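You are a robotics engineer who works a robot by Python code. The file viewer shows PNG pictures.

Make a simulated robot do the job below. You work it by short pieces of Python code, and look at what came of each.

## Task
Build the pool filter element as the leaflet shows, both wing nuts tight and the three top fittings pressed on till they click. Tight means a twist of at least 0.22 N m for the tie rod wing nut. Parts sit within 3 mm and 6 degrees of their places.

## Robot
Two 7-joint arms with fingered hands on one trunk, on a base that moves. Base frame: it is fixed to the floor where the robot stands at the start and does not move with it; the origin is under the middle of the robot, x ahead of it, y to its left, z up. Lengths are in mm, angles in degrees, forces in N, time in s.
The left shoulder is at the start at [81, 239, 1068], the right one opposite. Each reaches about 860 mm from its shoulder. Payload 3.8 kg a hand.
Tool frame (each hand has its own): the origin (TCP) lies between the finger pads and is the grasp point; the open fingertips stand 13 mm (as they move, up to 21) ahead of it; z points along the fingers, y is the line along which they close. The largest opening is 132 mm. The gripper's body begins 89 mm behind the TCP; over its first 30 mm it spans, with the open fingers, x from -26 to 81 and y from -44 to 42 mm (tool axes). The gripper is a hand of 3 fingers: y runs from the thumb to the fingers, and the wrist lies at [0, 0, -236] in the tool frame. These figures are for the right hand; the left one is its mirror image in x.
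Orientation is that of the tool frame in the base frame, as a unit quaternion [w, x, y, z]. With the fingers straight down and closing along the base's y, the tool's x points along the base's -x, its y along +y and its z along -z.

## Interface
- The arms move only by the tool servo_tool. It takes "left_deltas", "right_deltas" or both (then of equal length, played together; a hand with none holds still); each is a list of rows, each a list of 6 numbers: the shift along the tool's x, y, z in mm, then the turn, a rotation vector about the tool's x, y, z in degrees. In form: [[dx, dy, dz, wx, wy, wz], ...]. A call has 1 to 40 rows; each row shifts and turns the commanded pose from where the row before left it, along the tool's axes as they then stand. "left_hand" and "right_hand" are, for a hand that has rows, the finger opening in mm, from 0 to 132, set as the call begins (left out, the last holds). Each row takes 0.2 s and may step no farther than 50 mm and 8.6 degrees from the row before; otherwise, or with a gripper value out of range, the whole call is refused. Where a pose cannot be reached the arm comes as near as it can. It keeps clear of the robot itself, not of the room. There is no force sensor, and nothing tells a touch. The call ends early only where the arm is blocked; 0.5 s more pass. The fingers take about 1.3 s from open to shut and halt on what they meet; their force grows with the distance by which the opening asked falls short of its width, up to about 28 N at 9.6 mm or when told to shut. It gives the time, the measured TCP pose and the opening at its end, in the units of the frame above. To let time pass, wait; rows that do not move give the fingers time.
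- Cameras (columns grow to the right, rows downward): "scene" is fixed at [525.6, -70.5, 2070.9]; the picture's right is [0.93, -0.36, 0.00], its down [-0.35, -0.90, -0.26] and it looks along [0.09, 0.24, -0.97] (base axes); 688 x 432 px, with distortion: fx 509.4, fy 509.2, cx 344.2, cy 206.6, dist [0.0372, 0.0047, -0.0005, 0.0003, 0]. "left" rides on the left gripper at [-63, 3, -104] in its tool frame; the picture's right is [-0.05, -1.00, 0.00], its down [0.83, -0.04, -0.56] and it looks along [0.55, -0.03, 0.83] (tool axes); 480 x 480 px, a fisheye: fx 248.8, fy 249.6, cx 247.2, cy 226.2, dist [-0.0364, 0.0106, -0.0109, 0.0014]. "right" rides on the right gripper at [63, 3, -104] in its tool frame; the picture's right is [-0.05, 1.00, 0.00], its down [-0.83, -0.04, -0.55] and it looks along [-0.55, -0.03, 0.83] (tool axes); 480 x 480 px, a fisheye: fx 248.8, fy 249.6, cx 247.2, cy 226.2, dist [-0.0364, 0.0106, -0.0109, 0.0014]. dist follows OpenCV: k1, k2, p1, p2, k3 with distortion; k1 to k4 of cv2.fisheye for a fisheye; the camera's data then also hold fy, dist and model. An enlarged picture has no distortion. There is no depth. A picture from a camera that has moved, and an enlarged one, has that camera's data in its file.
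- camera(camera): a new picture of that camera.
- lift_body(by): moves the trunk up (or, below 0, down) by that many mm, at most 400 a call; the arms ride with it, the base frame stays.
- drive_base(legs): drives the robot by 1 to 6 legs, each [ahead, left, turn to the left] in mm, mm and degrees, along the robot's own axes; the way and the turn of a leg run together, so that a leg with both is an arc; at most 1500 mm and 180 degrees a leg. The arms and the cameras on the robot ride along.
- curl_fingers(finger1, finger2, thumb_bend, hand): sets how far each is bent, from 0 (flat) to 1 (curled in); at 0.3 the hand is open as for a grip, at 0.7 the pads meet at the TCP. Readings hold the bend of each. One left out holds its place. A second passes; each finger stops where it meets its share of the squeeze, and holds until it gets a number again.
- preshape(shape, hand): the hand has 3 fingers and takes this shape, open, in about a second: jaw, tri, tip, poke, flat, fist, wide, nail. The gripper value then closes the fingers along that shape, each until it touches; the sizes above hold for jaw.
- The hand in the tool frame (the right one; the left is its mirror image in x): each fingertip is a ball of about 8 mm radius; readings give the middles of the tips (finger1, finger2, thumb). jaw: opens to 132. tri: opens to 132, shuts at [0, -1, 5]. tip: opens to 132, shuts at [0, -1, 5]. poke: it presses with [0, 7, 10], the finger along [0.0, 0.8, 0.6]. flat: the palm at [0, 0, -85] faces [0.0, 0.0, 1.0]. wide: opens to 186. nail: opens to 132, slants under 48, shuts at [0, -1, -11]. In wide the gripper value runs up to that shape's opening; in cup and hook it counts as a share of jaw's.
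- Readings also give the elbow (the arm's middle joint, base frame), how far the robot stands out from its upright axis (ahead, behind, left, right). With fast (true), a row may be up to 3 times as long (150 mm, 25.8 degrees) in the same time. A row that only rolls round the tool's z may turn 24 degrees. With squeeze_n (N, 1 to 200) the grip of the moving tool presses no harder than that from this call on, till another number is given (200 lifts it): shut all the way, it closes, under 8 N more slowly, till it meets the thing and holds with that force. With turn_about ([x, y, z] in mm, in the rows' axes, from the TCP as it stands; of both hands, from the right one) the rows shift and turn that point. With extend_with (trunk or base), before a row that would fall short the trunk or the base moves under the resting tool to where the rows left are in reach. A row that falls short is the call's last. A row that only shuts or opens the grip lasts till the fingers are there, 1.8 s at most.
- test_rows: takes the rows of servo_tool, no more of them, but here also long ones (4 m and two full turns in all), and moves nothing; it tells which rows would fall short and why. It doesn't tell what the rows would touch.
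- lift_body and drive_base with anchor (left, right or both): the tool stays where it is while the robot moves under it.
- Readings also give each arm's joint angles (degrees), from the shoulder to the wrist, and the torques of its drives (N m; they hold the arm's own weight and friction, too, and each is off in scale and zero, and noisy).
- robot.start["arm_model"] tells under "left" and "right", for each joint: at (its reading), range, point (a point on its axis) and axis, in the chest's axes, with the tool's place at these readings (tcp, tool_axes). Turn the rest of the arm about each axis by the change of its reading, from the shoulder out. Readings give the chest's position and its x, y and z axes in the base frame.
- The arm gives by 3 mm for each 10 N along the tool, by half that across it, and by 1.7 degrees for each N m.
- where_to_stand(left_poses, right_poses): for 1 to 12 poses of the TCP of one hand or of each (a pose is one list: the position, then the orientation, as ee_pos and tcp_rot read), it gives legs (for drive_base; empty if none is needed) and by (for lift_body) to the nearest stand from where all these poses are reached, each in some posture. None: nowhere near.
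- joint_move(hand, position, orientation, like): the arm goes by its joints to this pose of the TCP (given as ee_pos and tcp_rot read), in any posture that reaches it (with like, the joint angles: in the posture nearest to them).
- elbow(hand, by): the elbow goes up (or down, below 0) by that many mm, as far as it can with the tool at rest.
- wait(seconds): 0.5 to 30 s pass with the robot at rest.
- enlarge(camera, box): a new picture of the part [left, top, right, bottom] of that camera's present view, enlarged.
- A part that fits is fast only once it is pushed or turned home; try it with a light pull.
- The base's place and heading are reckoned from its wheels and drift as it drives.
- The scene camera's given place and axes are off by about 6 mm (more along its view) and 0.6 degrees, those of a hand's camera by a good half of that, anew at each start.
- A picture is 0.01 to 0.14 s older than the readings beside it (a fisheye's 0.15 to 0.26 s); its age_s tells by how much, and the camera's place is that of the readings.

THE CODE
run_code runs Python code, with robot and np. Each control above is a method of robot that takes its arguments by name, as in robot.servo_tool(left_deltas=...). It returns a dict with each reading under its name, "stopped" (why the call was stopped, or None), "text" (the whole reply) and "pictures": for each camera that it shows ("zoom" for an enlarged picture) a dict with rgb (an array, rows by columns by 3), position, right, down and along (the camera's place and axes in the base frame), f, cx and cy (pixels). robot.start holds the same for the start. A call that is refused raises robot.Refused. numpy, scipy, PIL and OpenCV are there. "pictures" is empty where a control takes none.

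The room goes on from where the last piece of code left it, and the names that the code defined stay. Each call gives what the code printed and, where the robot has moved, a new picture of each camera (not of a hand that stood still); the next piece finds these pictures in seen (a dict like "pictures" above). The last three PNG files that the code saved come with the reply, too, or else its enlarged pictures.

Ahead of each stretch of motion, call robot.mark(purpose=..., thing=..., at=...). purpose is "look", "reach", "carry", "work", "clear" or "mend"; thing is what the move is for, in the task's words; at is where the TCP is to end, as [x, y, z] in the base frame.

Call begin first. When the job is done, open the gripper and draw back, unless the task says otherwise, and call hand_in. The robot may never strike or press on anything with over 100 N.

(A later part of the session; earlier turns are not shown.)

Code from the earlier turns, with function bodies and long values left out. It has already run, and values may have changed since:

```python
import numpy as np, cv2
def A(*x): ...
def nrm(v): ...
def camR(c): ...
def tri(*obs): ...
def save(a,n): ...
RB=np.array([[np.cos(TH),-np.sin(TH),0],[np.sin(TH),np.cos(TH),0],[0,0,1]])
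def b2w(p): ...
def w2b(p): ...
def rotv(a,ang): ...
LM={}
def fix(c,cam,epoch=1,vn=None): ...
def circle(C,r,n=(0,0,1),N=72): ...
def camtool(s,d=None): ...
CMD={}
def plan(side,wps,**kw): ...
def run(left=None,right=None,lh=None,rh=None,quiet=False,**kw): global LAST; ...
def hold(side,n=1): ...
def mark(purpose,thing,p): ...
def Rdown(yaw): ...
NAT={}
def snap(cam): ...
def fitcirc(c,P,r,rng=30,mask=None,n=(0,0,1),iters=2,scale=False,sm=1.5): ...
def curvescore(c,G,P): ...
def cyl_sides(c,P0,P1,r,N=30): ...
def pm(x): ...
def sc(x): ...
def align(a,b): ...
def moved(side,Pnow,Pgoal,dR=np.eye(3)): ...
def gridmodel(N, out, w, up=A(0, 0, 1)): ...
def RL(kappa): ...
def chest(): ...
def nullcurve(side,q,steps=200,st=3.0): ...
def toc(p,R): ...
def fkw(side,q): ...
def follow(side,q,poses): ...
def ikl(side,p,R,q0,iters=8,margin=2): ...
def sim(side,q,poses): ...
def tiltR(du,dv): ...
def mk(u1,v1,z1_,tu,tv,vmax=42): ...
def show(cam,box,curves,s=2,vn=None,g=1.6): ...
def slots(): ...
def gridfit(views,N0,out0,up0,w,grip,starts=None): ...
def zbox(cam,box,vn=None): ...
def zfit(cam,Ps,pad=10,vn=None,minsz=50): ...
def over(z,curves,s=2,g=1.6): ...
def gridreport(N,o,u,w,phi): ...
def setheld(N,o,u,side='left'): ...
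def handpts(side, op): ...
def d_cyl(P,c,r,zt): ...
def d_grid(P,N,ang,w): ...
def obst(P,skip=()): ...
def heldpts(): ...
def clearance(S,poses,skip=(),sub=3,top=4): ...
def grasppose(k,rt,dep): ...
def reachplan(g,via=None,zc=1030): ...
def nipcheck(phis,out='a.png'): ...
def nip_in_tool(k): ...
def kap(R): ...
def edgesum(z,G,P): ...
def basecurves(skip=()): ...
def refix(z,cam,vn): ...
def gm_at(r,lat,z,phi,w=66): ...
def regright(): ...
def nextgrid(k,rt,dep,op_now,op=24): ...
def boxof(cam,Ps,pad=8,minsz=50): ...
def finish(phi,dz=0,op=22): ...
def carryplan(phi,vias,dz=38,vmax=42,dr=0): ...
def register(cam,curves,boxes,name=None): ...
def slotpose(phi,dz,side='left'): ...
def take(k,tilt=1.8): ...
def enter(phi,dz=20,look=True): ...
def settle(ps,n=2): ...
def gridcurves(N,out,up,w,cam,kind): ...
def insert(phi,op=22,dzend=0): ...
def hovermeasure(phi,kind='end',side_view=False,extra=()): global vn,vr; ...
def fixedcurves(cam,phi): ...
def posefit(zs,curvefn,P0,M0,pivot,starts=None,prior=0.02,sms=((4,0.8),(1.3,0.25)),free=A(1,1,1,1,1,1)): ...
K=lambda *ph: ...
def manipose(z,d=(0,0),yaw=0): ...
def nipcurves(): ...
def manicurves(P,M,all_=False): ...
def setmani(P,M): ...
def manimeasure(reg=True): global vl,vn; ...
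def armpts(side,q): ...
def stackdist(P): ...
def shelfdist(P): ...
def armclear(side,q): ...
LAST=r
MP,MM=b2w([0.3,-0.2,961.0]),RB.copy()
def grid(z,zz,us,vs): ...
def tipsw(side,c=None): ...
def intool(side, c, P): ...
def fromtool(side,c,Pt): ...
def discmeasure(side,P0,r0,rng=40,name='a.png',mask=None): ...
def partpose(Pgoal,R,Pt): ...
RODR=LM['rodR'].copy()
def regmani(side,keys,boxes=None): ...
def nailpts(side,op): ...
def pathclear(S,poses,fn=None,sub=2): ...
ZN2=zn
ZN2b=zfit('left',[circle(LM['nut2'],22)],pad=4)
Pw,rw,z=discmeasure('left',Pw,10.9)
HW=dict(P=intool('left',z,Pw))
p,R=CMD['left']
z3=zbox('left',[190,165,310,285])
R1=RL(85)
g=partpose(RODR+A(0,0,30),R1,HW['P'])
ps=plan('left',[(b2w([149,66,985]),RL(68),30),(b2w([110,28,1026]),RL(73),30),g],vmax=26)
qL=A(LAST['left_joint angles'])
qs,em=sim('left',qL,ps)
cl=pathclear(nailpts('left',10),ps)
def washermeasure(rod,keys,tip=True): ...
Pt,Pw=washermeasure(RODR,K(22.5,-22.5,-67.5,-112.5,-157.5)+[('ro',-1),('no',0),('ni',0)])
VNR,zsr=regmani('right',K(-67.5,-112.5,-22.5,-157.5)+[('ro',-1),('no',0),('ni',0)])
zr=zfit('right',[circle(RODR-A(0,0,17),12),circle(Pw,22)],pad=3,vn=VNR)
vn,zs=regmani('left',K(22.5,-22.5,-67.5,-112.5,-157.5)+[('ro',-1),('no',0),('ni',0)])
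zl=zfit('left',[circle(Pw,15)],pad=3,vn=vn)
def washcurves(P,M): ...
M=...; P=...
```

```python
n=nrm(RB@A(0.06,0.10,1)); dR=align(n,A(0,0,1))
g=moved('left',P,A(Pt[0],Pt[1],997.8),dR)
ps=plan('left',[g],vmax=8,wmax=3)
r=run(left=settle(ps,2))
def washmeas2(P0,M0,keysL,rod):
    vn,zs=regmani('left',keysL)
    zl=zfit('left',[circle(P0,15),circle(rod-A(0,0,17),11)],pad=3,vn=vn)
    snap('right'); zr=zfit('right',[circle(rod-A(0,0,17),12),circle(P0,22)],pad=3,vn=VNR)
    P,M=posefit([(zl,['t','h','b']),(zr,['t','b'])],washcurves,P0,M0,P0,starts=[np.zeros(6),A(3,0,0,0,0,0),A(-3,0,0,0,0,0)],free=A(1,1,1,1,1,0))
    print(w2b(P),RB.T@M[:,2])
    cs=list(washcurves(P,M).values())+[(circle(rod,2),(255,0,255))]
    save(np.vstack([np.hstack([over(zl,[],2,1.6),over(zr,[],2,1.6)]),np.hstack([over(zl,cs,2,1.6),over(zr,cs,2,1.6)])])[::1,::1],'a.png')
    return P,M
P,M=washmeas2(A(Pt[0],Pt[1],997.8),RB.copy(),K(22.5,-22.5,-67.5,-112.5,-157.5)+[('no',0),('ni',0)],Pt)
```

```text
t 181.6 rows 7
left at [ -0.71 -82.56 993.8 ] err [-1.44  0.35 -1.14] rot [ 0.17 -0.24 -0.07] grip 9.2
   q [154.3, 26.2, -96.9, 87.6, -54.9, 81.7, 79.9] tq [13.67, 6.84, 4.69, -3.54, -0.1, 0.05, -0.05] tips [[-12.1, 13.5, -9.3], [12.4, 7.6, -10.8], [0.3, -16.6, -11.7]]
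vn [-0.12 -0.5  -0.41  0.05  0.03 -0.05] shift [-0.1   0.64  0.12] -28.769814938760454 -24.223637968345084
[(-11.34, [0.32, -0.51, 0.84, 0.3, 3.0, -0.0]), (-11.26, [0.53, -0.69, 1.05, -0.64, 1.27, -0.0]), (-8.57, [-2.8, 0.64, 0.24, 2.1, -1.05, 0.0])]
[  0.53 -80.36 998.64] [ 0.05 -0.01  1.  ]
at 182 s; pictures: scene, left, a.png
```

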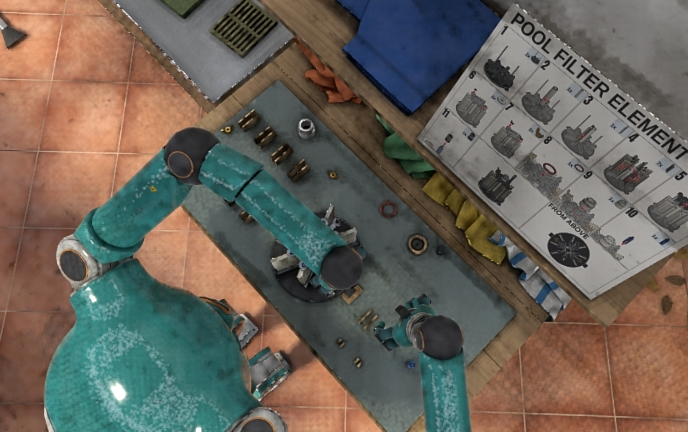

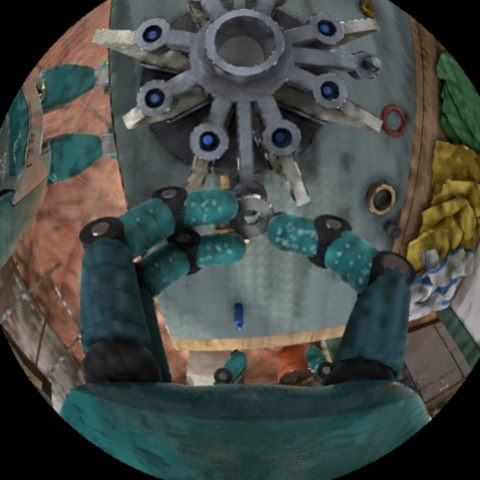

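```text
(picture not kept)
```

```python
g1=moved('left',P,A(Pt[0],Pt[1],994.5)); g=moved('left',P,A(Pt[0],Pt[1],981.3))
ps=plan('left',[g1,g],vmax=5)
r=run(left=settle(ps,2))
snap('left'); snap('right')
z=zfit('left',[circle(RODR-A(0,0,10),18)],pad=3)
zr=zfit('right',[circle(RODR-A(0,0,10),25)],pad=3,vn=VNR)
save(np.hstack([over(z,[],2,1.6),over(zr,[],2,1.6)]),'a.png')
```

```text
t 183.3 rows 7
left at [ -0.1  -82.37 977.6 ] err [-0.51  0.03  0.  ] rot [ 0.01 -0.21 -0.08] grip 8.2
   q [153.0, 25.8, -97.7, 89.0, -56.2, 79.7, 81.0] tq [14.57, 6.72, 4.89, -3.65, -0.12, 0.11, -0.04] tips [[-11.6, 11.9, -10.3], [12.4, 7.6, -10.8], [0.3, -16.6, -11.7]]
at 183 s; pictures: scene, left, a.png
```

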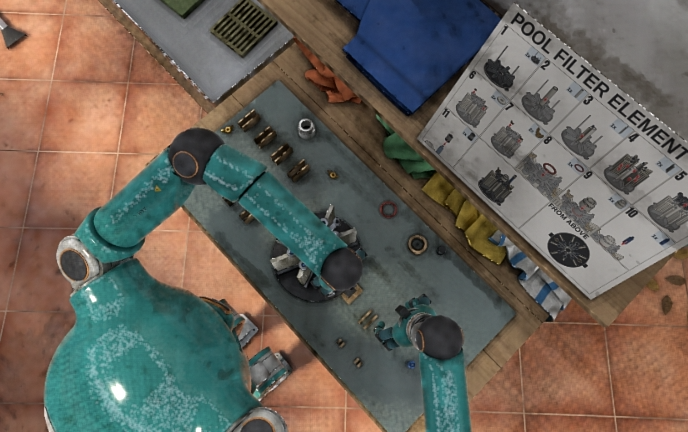

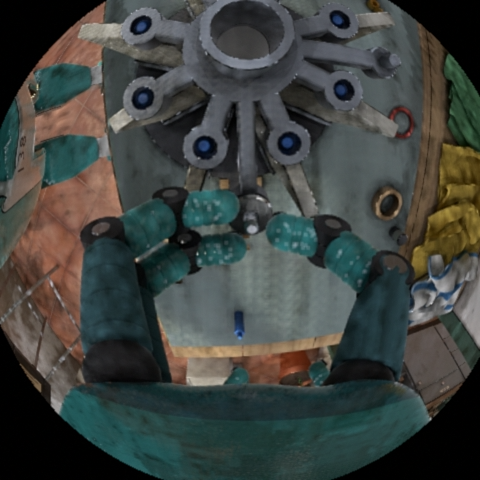

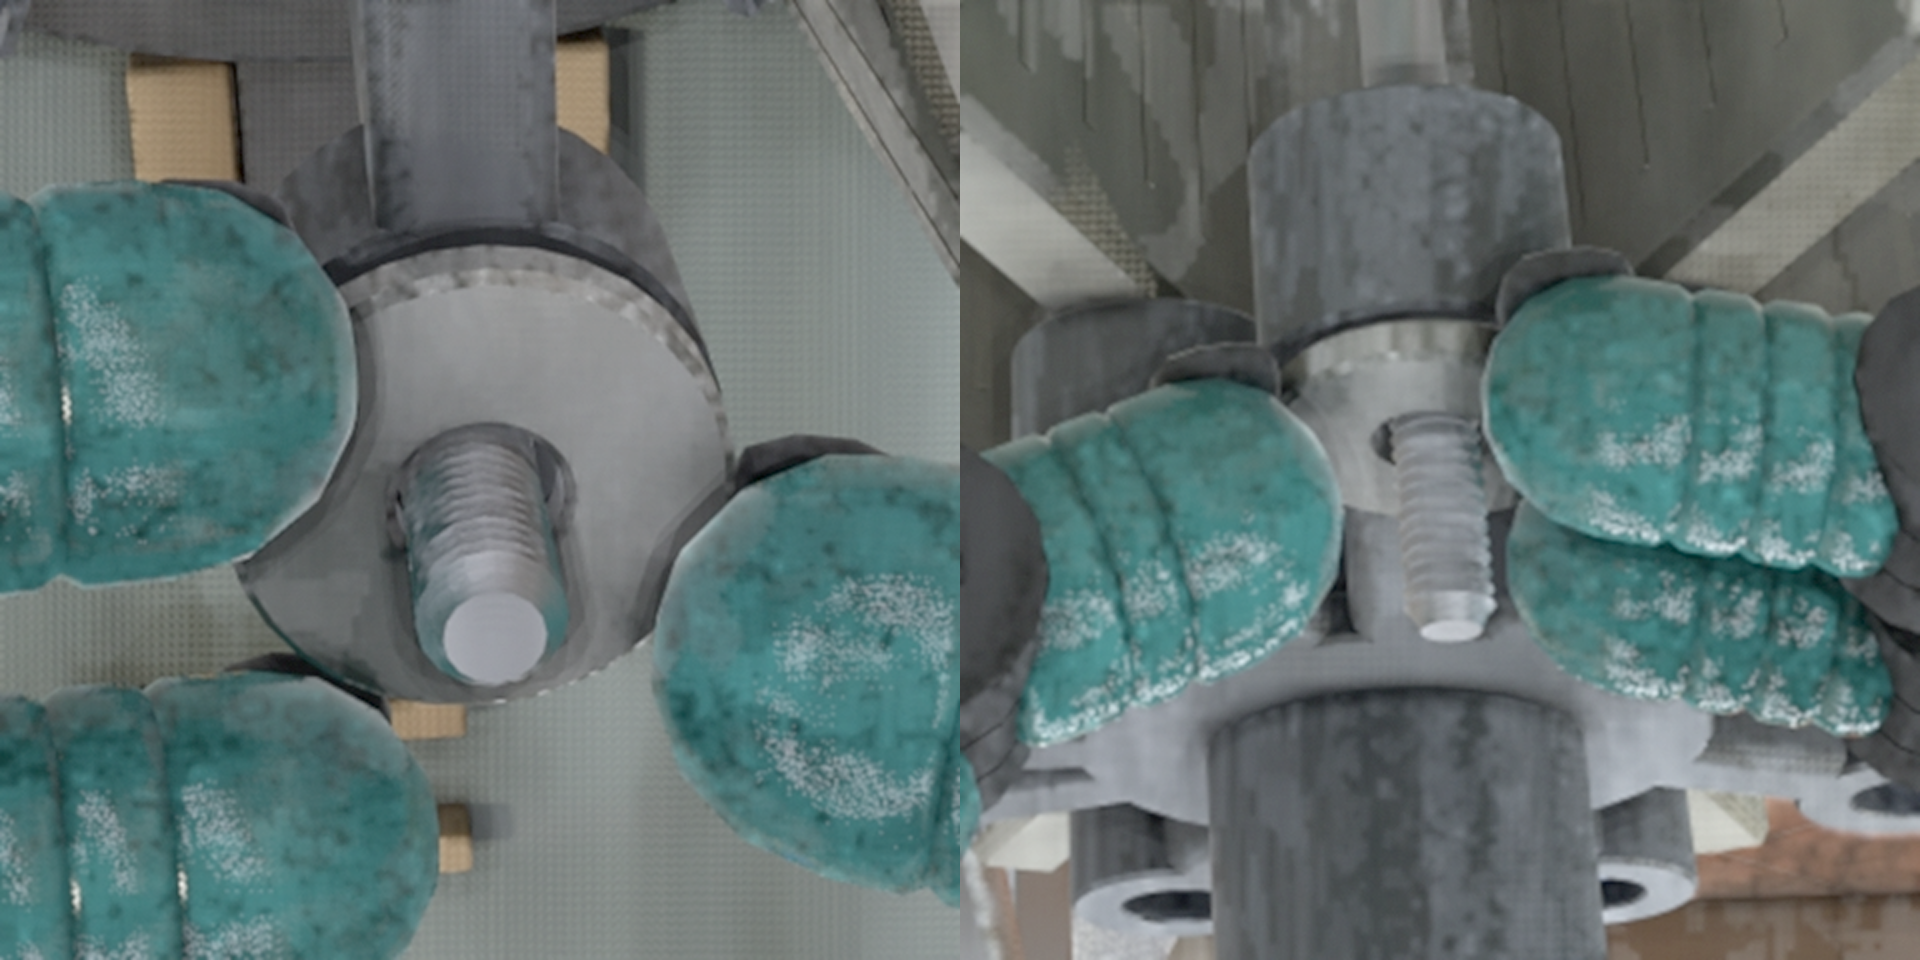

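```python
zr=zfit('right',[circle(LM['nut2'],20)],pad=3,vn=VNR,minsz=30)
save(np.hstack([over(ZN2,[],2,1.6),over(ZN2b,[],2,1.6)]),'a.png')
save(over(zr,[circle(LM['nut2'],7)],2,1.6),'b.png'); ZN2r=zr
```

```text
at 183 s; pictures: a.png, b.png
```

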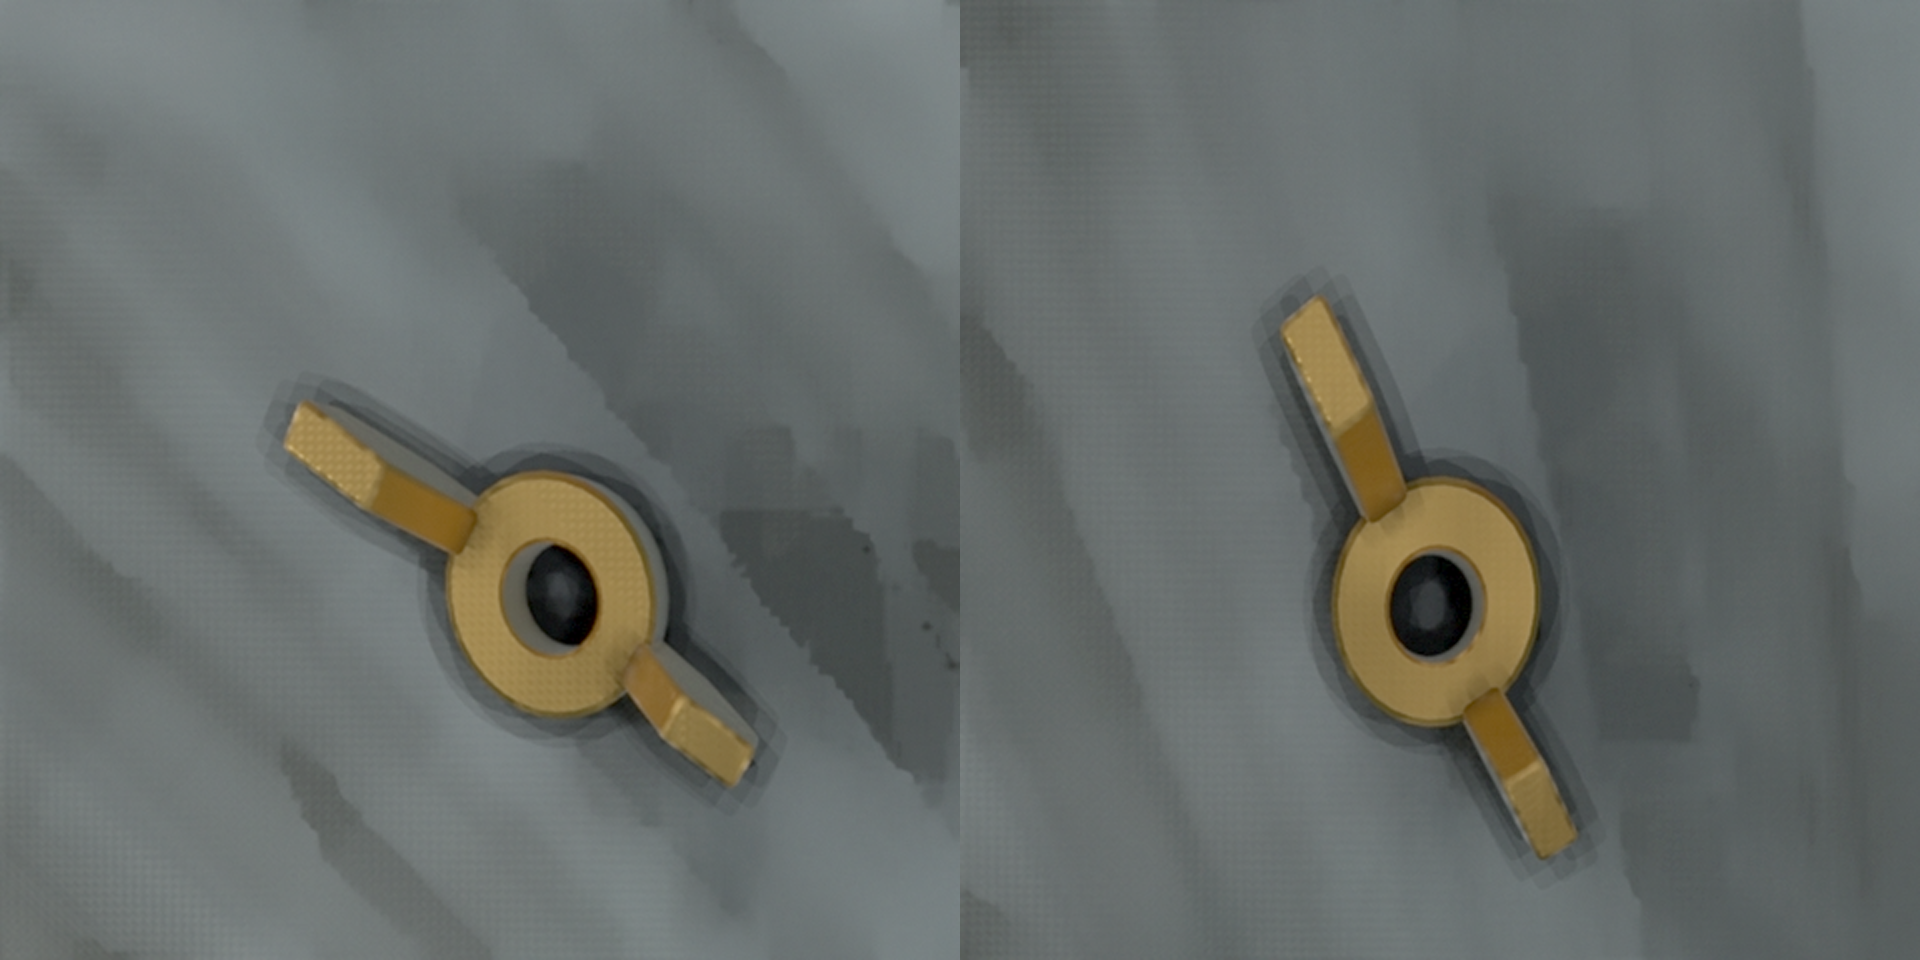

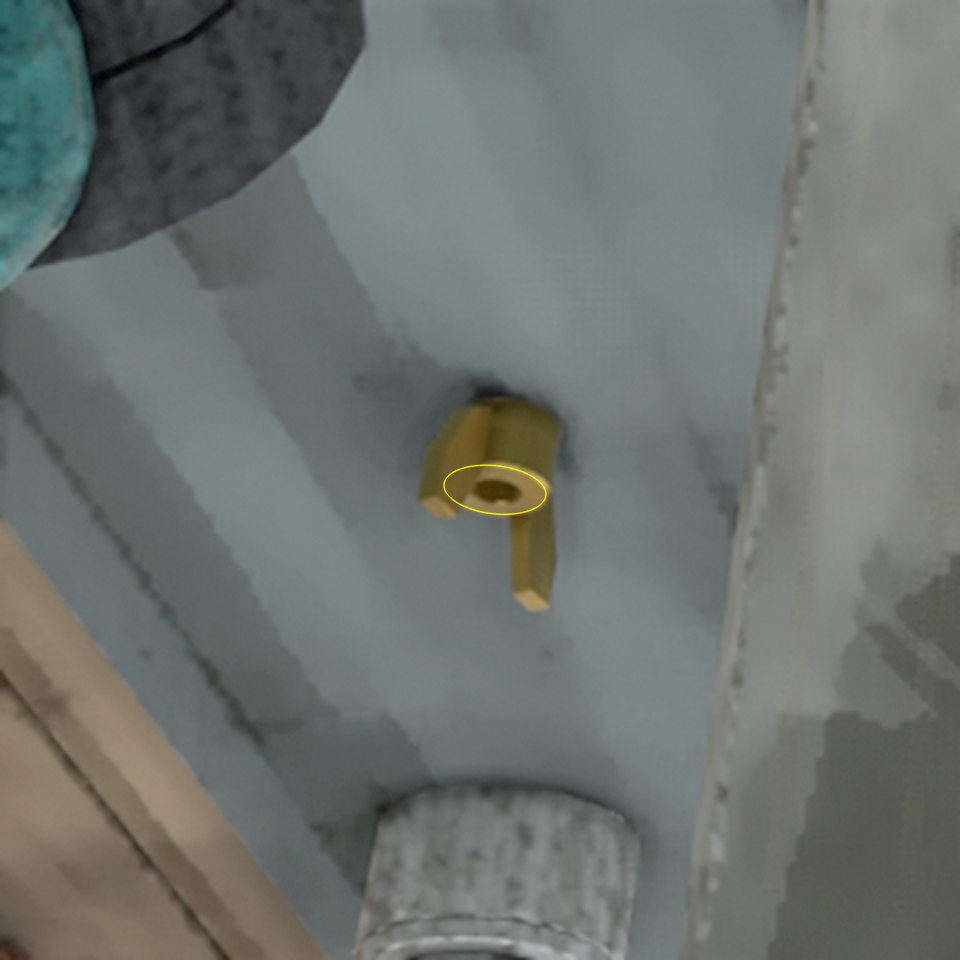

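```python
print(ZN2['rgb'].shape, ZN2r['rgb'].shape)
def T(*o):
    r=tri(*o); return r
obs={'hub':[(ZN2,550/2,597/2),(ZN2b,(1436-960)/2,603/2),(ZN2r,497/2,490/2)],
 'tipA':[(ZN2,295/2,425/2),(ZN2b,(1302-960)/2,314/2),(ZN2r,537/2,609/2)],
 'kneeA':[(ZN2,374/2,484/2),(ZN2b,(1352-960)/2,424/2),(ZN2r,525/2,591/2)],
 'tipB':[(ZN2,744/2,766/2),(ZN2b,(1560-960)/2,848/2),(ZN2r,432/2,497/2)],
 'kneeB':[(ZN2,672/2,716/2),(ZN2b,(1522-960)/2,770/2),(ZN2r,447/2,514/2)],
 'rootA':[(ZN2,466/2,533/2),(ZN2b,(1390-960)/2,507/2)],'rootB':[(ZN2,636/2,664/2),(ZN2b,(1482-960)/2,702/2)]}
for k,o in obs.items():
    r=tri(*o); P_=r[0] if isinstance(r,tuple) else r
    print(k,w2b(P_).round(1), r[1:] if isinstance(r,tuple) else '')
```

```text
(480, 480, 3) (480, 480, 3)
hub [172.4 124.8 822.2] (array([0.73, 0.66, 0.73]),)
tipA [168.8 140.7 832.5] (array([0.62, 0.56, 0.5 ]),)
kneeA [169.7 135.4 832.2] (array([0.65, 0.56, 0.99]),)
tipB [175.8 108.3 832.1] (array([0.89, 0.69, 1.22]),)
kneeB [174.7 113.8 831.9] (array([0.72, 0.68, 0.64]),)
rootA [171.3 131.  822.2] (array([0.53, 0.53]),)
rootB [174.1 117.6 820.2] (array([0.52, 0.52]),)
at 183 s; pictures: none, as the robot has not moved
```

```python
N2=b2w([172.4,124.7,810.6]); YAW2=102.2
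p,R=CMD['left']
pre=[(p+A(0,0,0.5),R),(p+A(0,0,1),R),(p+A(0,0,2),R)]
sv=CMD['left']; CMD['left']=pre[-1]
up=plan('left',[(p+A(0,0,30),R,10),(b2w([12,-68,1038]),RL(88))],vmax=22)
CMD['left']=up[-1]
ps=plan('left',[(b2w([125,80,1035]),RL(98),50),(b2w([170,123,930]),RL(YAW2),30),(N2+A(0,0,58),RL(YAW2))],vmax=30)
CMD['left']=sv
print(pathclear(nailpts('left',32),up)); print(pathclear(handpts('left',60),ps)); print(pathclear(handpts('left',132),ps[:4]))
qL=A(LAST['left_joint angles']); qs,em=sim('left',qL,pre+up+ps); print(len(ps),qs[-1].round(),em,[armclear('left',q) for q in qs[-8::2]])
```

```text
[(5, 204), (16, 195), (29, 184), (39, 176), (45, 173)]
[(32, 173), (20, 156), (19, 140), (25, 124), (37, 108), (43, 90), (47, 74), (35, 63), (32, 62), (39, 63), (47, 69), (51, 88), (52, 104), (52, 112)]
[(48, 167), (30, 151), (19, 135), (18, 120)]
14 [ 132.   49. -107.   81.  -66.   72.   64.] 0.06571175839434891 [(np.float64(230.0), np.float64(100.0), np.float64(71.0)), (np.float64(205.0), np.float64(82.0), np.float64(46.0)), (np.float64(177.0), np.float64(69.0), np.float64(27.0)), (np.float64(139.0), np.float64(62.0), np.float64(26.0))]
at 183 s; pictures: none, as the robot has not moved
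```

```python
mark('clear','washer',up[-1][0])
r=run(left=pre+up,lh=30)
mark('reach','wing nut',N2+A(0,0,14))
r=robot.preshape(shape='jaw',hand='left'); LAST=r
snap('right'); zr=zfit('right',[circle(RODR-A(0,0,10),25)],pad=3,vn=VNR); save(over(zr,[circle(b2w([0.3,-80.2,979.4]),10.9)],2,1.6),'b.png')
ps=plan('left',[(b2w([120,80,1038]),RL(98),50),(b2w([160,121,930]),RL(YAW2),30),(N2+A(0,0,58),RL(YAW2))],vmax=30)
r=run(left=settle(ps,2),lh=34)
def nutcurves(P,M):
    n=M[:,2]; C={'t':circle(P+n*11.1,6.7,n,40),'h':circle(P+n*11.1,3.35,n,30),'b':circle(P+n*0.4,7,n,40)}
    for s in (1,-1):
        def L(pts): 
            pts=A([P+M@A(s*a,b,c) for a,b,c in pts]); return np.vstack([np.linspace(pts[i],pts[i+1],8) for i in range(len(pts)-1)])
        C['w',s]=L([(11,-1.5,21.4),(16.6,-1.5,21.4),(16.6,1.5,21.4),(11,1.5,21.4),(11,-1.5,21.4)])
        C['e',s,1]=L([(11,1.5,21.4),(6,1.5,11.1)]); C['e',s,-1]=L([(11,-1.5,21.4),(6,-1.5,11.1)])
    return C
NK=['t','h',('w',1),('w',-1),('e',1,1),('e',1,-1),('e',-1,1),('e',-1,-1)]
def yawM(y): return RB@rotv([0,0,1],np.radians(y))
def nutflat(P0,yaw,vn=None,name='a.png'):
    snap('left'); z=zfit('left',[circle(P0+A(0,0,15),22)],pad=3,vn=vn)
    st=[A(0,0,0,0,0,0)]+[A(a,b,0,0,0,0) for a,b in ((2,0),(-2,0),(0,2),(0,-2))]
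    P,M=posefit([(z,NK)],nutcurves,P0,yawM(yaw),P0,starts=st,free=A(1,1,0,0,0,1))
    y=np.degrees(np.arctan2(*(RB.T@M[:,0])[[1,0]])); print('nut',w2b(P),'yaw',round(y,1),'in tool',intool('left',z,P))
    z3=zbox('left',[140,130,360,350]); save(np.hstack([over(z,list(nutcurves(P,M).values()),2,1.5),over(z3,[],2,1.6)]),name)
    return P,y,z
Pn,yn,z=nutflat(N2,YAW2)
```

```text
t 186.4 rows 8
left at [  10.81  -67.27 1037.6 ] err [-1.19  0.73 -0.4 ] rot [ 0.06 -0.1  -0.22] grip 29.4
   q [153.6, 32.8, -93.6, 85.7, -51.2, 84.0, 77.3] tq [13.83, 5.32, 4.77, -3.84, 0.02, 0.08, 0.02] tips [[-12.2, 23.0, -10.4], [11.9, 22.7, -11.3], [-0.3, -23.9, -11.9]]
t 190.6 rows 16
left at [170.99 125.96 867.8 ] err [-1.41  1.26 -0.8 ] rot [ 0.25  0.06 -0.32] grip 34.2
   q [131.0, 49.0, -106.1, 81.1, -66.4, 72.4, 64.2] tq [17.93, 4.29, 5.35, -2.14, -0.09, -0.06, 0.03] tips [[-12.0, 23.9, 5.3], [12.2, 26.0, 5.4], [0.1, -25.6, 3.6]]
[(-22.46, [0.46, -0.8, 0.0, 0.0, 0.0, 0.4]), (-22.46, [0.46, -0.8, -0.0, -0.0, -0.0, 0.4]), (-22.46, [0.46, -0.8, 0.0, 0.0, 0.0, 0.4])]
nut [173.08 125.32 810.6 ] yaw 102.6 in tool [-0.12 -1.92 59.38]
at 191 s; pictures: scene, left, b.png, a.png
```

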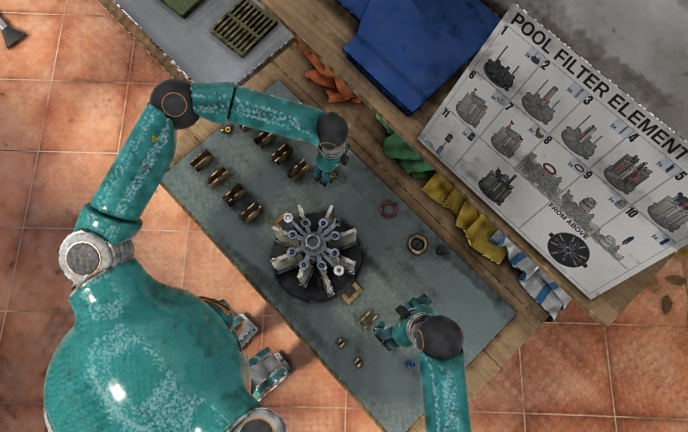

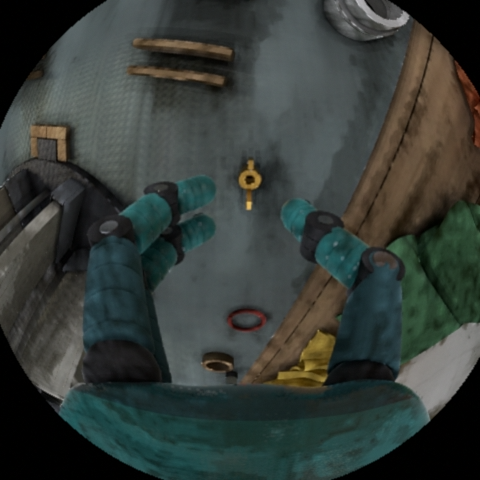

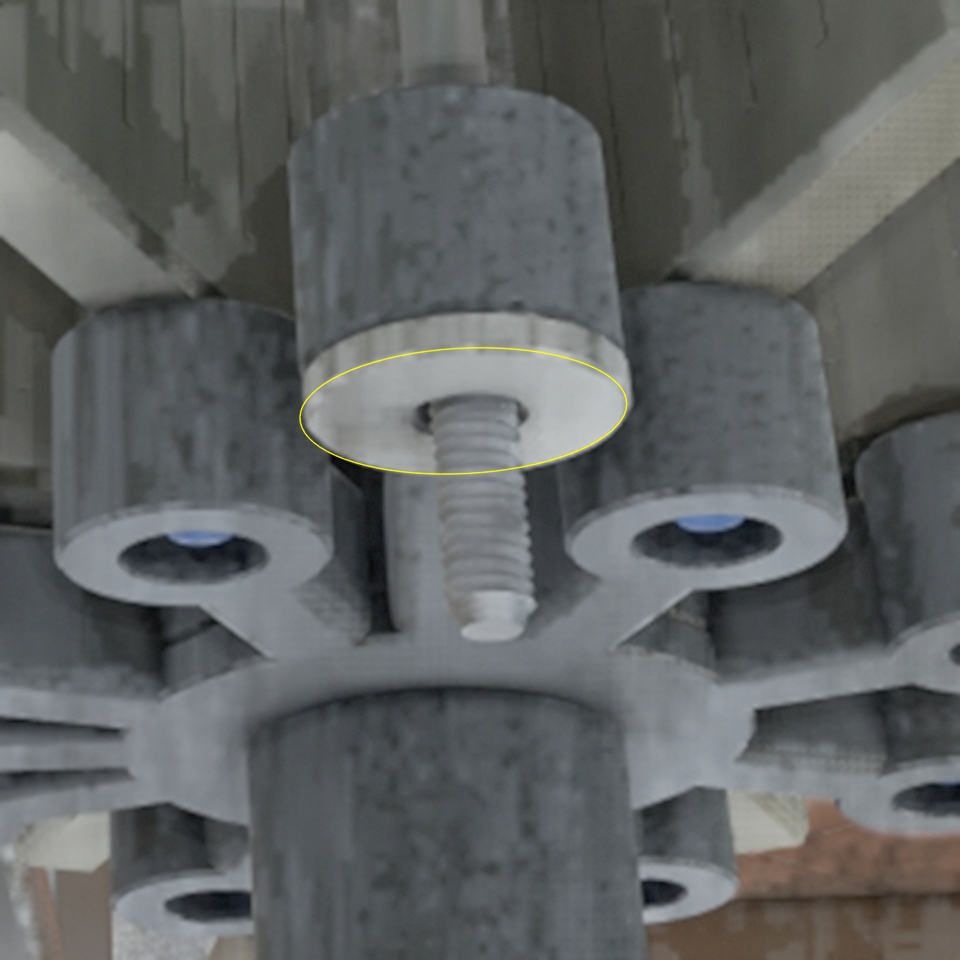

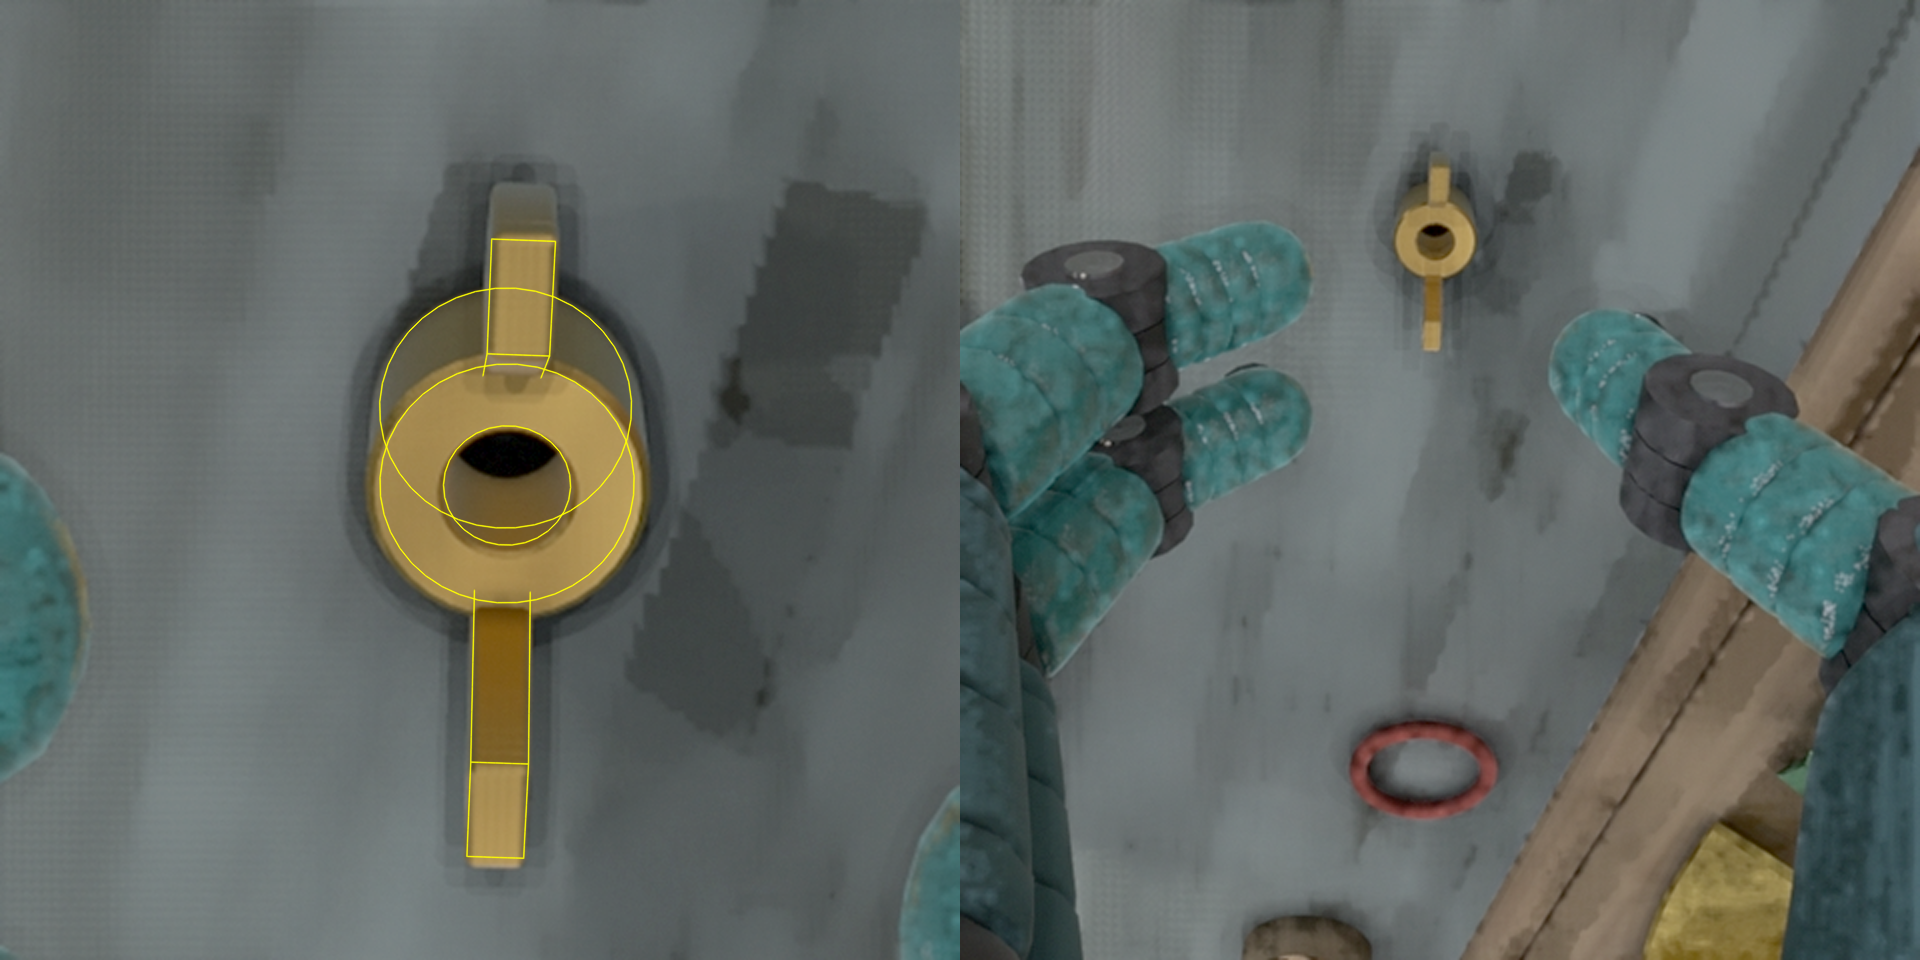

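```python
p,R=CMD['left']; Pt_=intool('left',z,Pn)
g=(p+R@A(Pt_[0],Pt_[1]-2.3,0)+A(0,0,826.2-p[2]),RL(102.5))
ps=plan('left',[g],vmax=13)
r=run(left=settle(ps,2))
Pn,yn,z=nutflat(Pn,yn)
P,M=posefit([(z,NK)],nutcurves,Pn,yawM(yn),Pn,starts=[np.zeros(6),A(0,0,0,0,0,0)],free=A(1,1,1,0,0,1)); print(w2b(P),intool('left',z,P))
```

```text
t 192.1 rows 7
left at [175.24 126.6  826.4 ] err [-1.26  0.9   0.2 ] rot [ 0.25  0.06 -0.11] grip 34.2
   q [127.0, 47.2, -107.0, 79.9, -68.7, 68.7, 64.8] tq [17.45, 3.73, 5.55, -2.43, -0.07, 0.0, -0.05] tips [[-12.0, 23.9, 5.3], [12.2, 26.0, 5.4], [0.1, -25.6, 3.6]]
[(-23.88, [0.73, -0.15, -0.0, 0.0, 0.0, -0.9]), (-23.88, [0.73, -0.15, -0.0, 0.0, 0.0, -0.9]), (-22.38, [-2.16, 0.01, -0.0, 0.0, 0.0, -0.03])]
nut [173.07 126.06 810.6 ] yaw 101.7 in tool [-0.92  1.91 15.99]
[(-24.39, [0.93, 0.02, 1.81, -0.0, 0.0, -0.12]), (-24.39, [0.93, 0.02, 1.81, -0.0, 0.0, -0.12])]
[172.86 126.97 812.41] [-1.87  1.93 14.19]
at 192 s; pictures: scene, left, a.png
```

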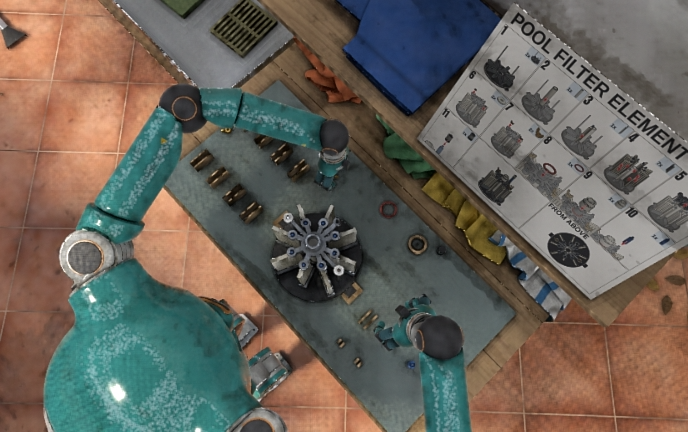

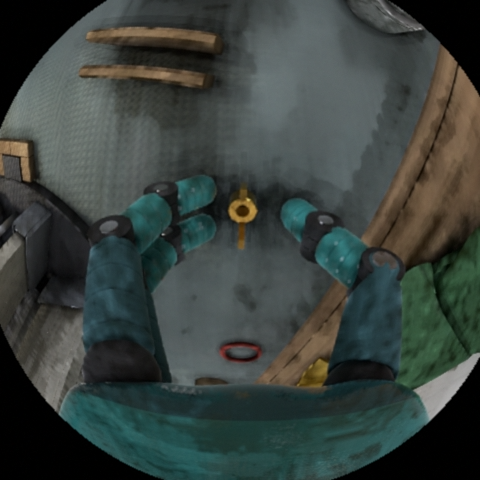

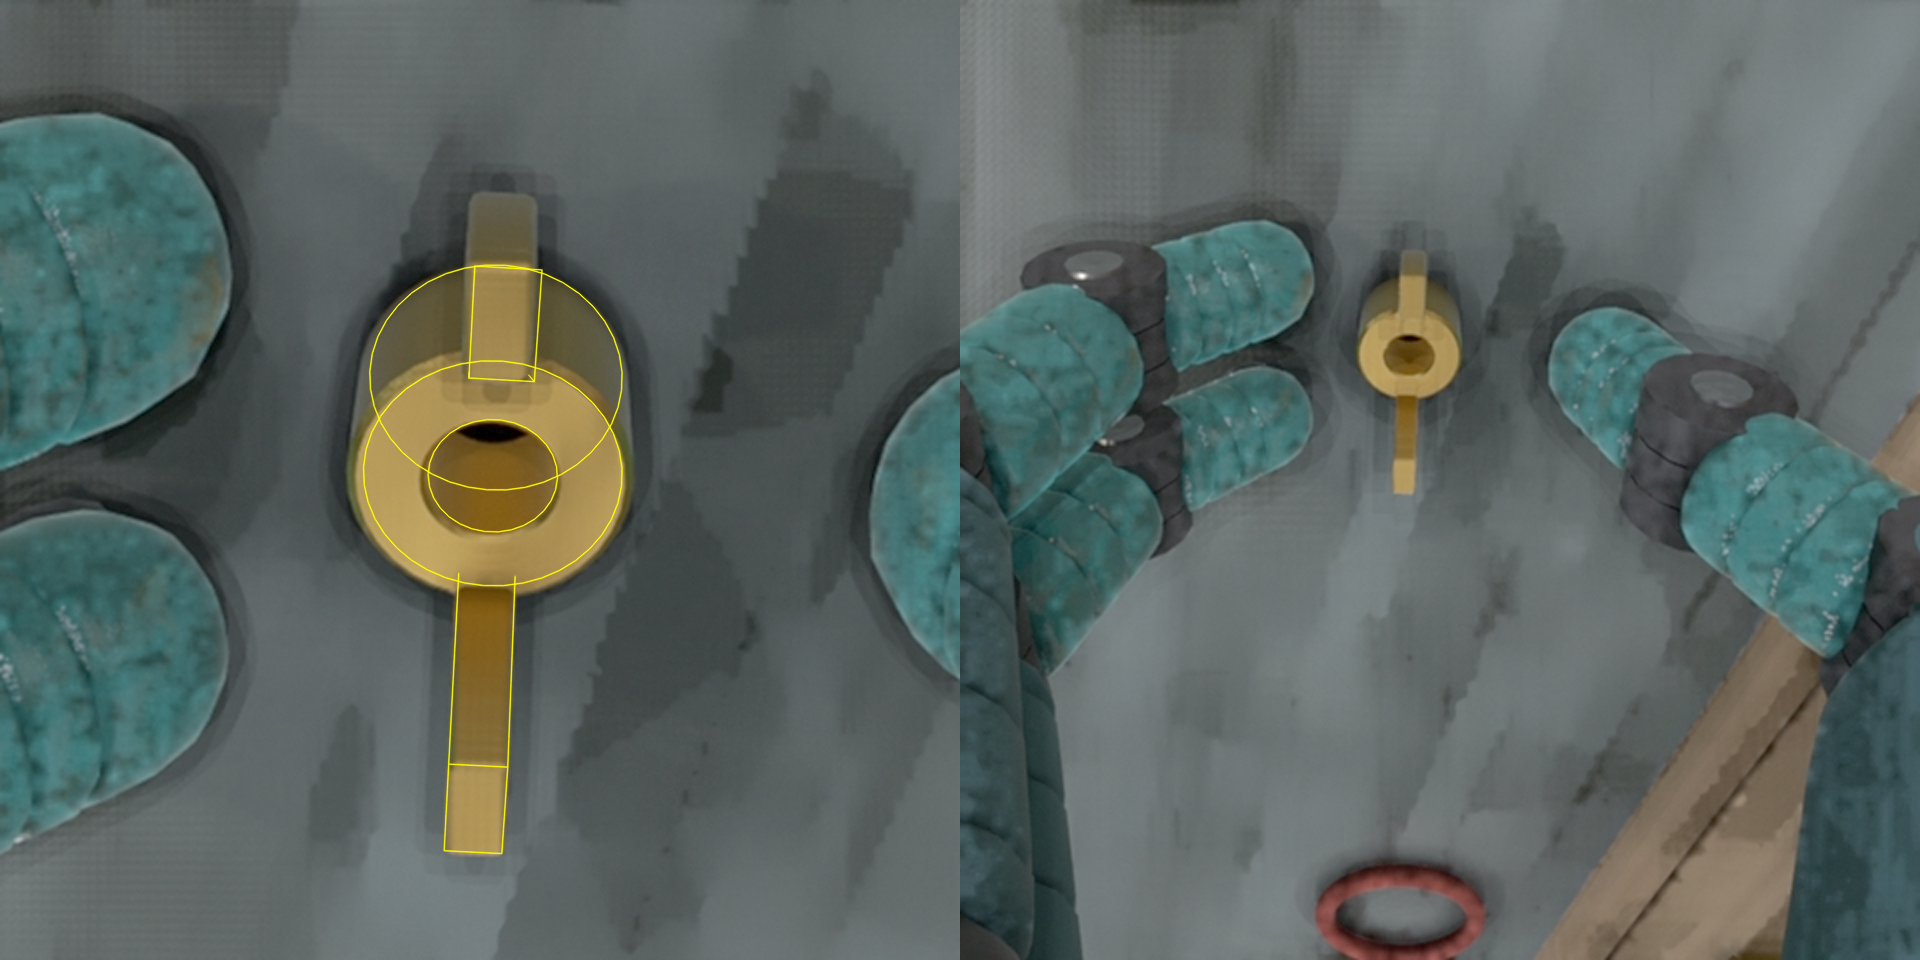

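```python
p,R=CMD['left']
g=(p+R@A(-0.9,-0.3,1.7),R)
r=run(left=[g])
r=run(left=hold('left',6),lh=0,squeeze_n=7)
def nutheld(P0,M0,vn=None,extra=[],name='a.png',free=A(1,1,1,1,1,1),starts=None):
    snap('left'); z=zfit('left',[circle(P0+A(0,0,15),22)],pad=3,vn=vn)
    P,M=posefit([(z,NK)]+extra,nutcurves,P0,M0,P0+M0[:,2]*12,starts=starts or [np.zeros(6),A(1.5,0,0,0,0,0),A(-1.5,0,0,0,0,0),A(0,0,0,5,0,0),A(0,0,0,-5,0,0)],free=free)
    Mt=camtool('left')[1]@camR(z).T@M
    print('nut',w2b(P),'axis',RB.T@M[:,2],'yaw',round(np.degrees(np.arctan2(*(RB.T@M[:,0])[[1,0]])),1),'in tool',intool('left',z,P),Mt[:,2])
    ims=[over(z,list(nutcurves(P,M).values()),2,1.5)]+[over(e[0],list(nutcurves(P,M).values()),2,1.5) for e in extra]
    if not extra: ims.append(over(z,[],2,1.5))
    save(np.hstack(ims),name)
    return P,M,z
def nutcurves(P,M):
    n=M[:,2]; C={'t':circle(P+n*11.1,6.9,n,40),'h':circle(P+n*11.1,3.5,n,30),'b':circle(P+n*0.3,7.2,n,40)}
    for s in (1,-1):
        def L(pts): 
            pts=A([P+M@A(s*a,b,c) for a,b,c in pts]); return np.vstack([np.linspace(pts[i],pts[i+1],8) for i in range(len(pts)-1)])
        C['w',s]=L([(11,-1.55,21.4),(16.8,-1.55,21.4),(16.8,1.55,21.4),(11,1.55,21.4),(11,-1.55,21.4)])
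        C['e',s,1]=L([(11,1.55,21.4),(6,1.55,11.1)]); C['e',s,-1]=L([(11,-1.55,21.4),(6,-1.55,11.1)])
    return C
P,M,z=nutheld(Pn,yawM(yn))
```

```text
t 192.6 rows 1
left at [175.73 126.73 826.3 ] err [-0.87  0.08  1.8 ] rot [ 0.16 -0.01 -0.11] grip 34.0
   q [127.0, 47.2, -107.0, 79.8, -68.7, 68.6, 64.6] tq [16.37, 4.26, 4.9, -2.6, -0.14, 0.14, -0.05] tips [[-12.0, 23.9, 5.3], [12.2, 26.0, 5.4], [0.1, -25.6, 3.6]]
t 194.3 rows 6
left at [177.01 126.42 827.2 ] err [ 0.41 -0.23  2.7 ] rot [ 0.21 -0.42 -0.11] grip 4.6
   q [127.1, 47.4, -107.0, 80.2, -69.0, 68.3, 65.0] tq [14.48, 2.49, 4.1, -1.18, 0.38, 0.23, -0.04] tips [[-11.7, 9.9, 4.8], [11.4, 8.5, 5.9], [0.4, -14.0, 5.9]]
[(-21.31, [-0.93, -0.19, -0.59, 2.86, 2.21, 4.32]), (-20.02, [-0.88, 0.1, -0.68, 1.15, 2.04, 1.26]), (-19.03, [-1.13, 0.15, -1.21, -1.43, 2.06, -0.63])]
nut [172.97 124.6  810.04] axis [0.04 0.05 1.  ] yaw 106.1 in tool [ 1.43  4.43 17.51] [-0.04 -0.06 -1.  ]
at 194 s; pictures: scene, left, a.png
```

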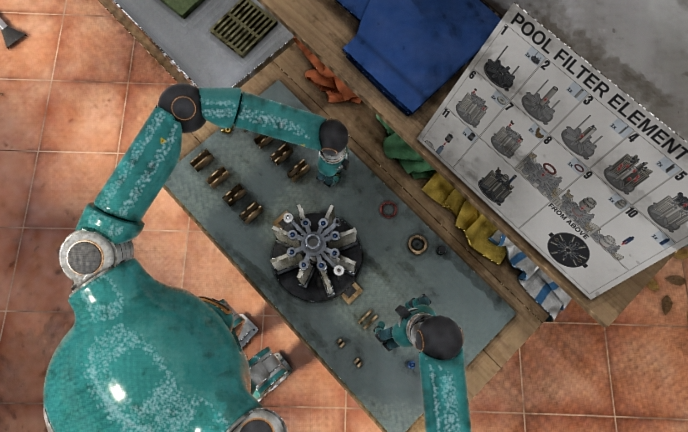

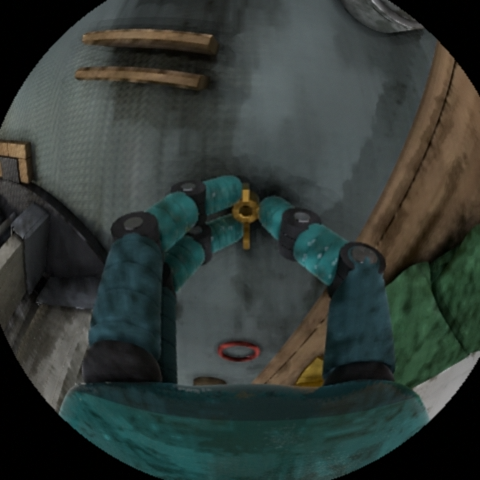

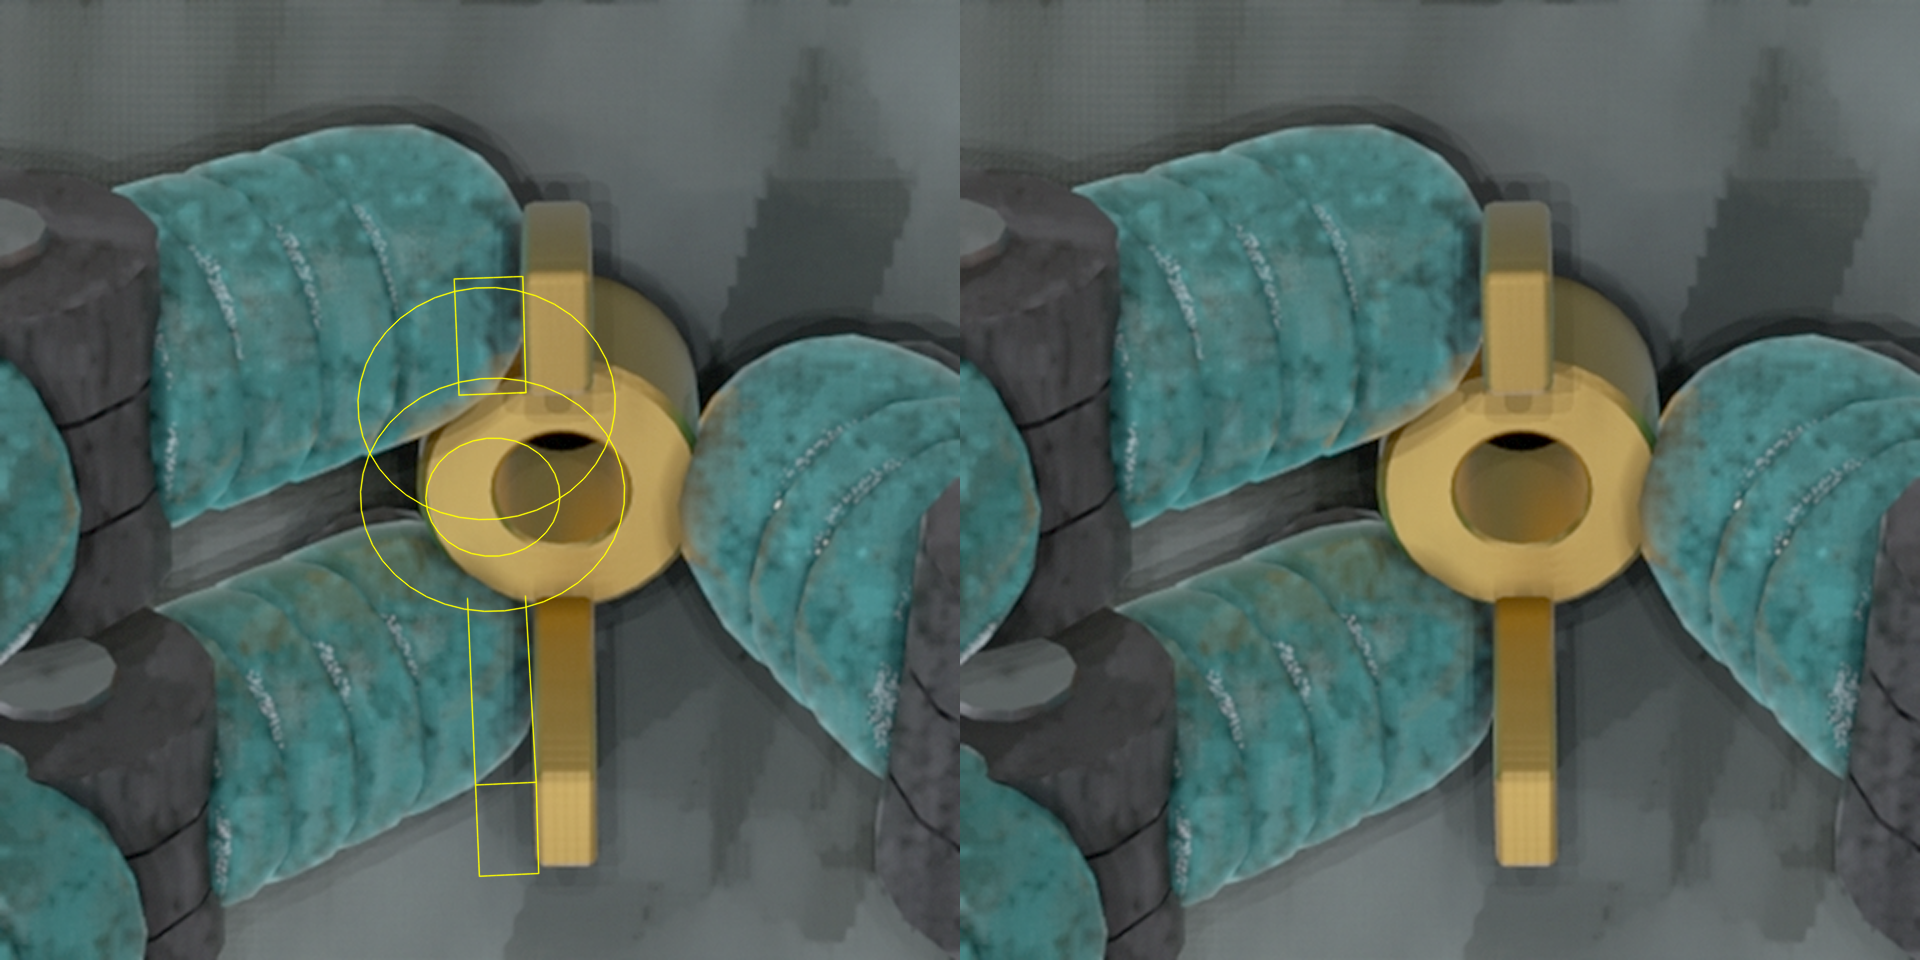

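```python
p,R=CMD['left']
mark('carry','wing nut',RODR+A(0,0,14))
ps=[(p+A(0,0,d),R) for d in (4,12,22,34,46)]
r=run(left=settle(ps,1))
HN=dict(P=A(-0.5,1.0,16.0),M=CMD['left'][1].T@yawM(106))
def nutguess(vn=None):
    c=fix(NAT['left'],'left',vn=vn); return fromtool('left',c,HN['P']), camR(c)@camtool('left')[1].T@HN['M']
def setnut(z,P,M): HN.update(P=intool('left',z,P),M=camtool('left')[1]@camR(z).T@M)
snap('left'); P0,M0=nutguess()
P,M,z=nutheld(P0,M0)
```

```text
t 195.9 rows 6
left at [175.93 125.89 871.  ] err [-0.67 -0.76  0.5 ] rot [ 0.16 -0.01 -0.21] grip 4.5
   q [131.8, 48.9, -106.7, 80.2, -65.6, 72.5, 63.7] tq [18.02, 4.21, 5.55, -2.28, -0.07, 0.04, -0.05] tips [[-11.4, 11.3, 5.7], [12.2, 9.3, 4.6], [-0.6, -12.3, 4.4]]
[(-24.9, [-1.34, 0.12, -2.16, 1.39, 2.76, 1.88]), (-24.88, [-1.42, 0.11, -2.33, 1.32, 2.65, 1.88]), (-24.53, [-0.69, -0.08, -0.65, 0.63, 1.68, 1.34])]
nut [175.22 124.93 852.22] axis [0.01 0.05 1.  ] yaw 107.9 in tool [ 1.44  1.29 18.14] [-0.05 -0.02 -1.  ]
at 196 s; pictures: scene, left, a.png
```

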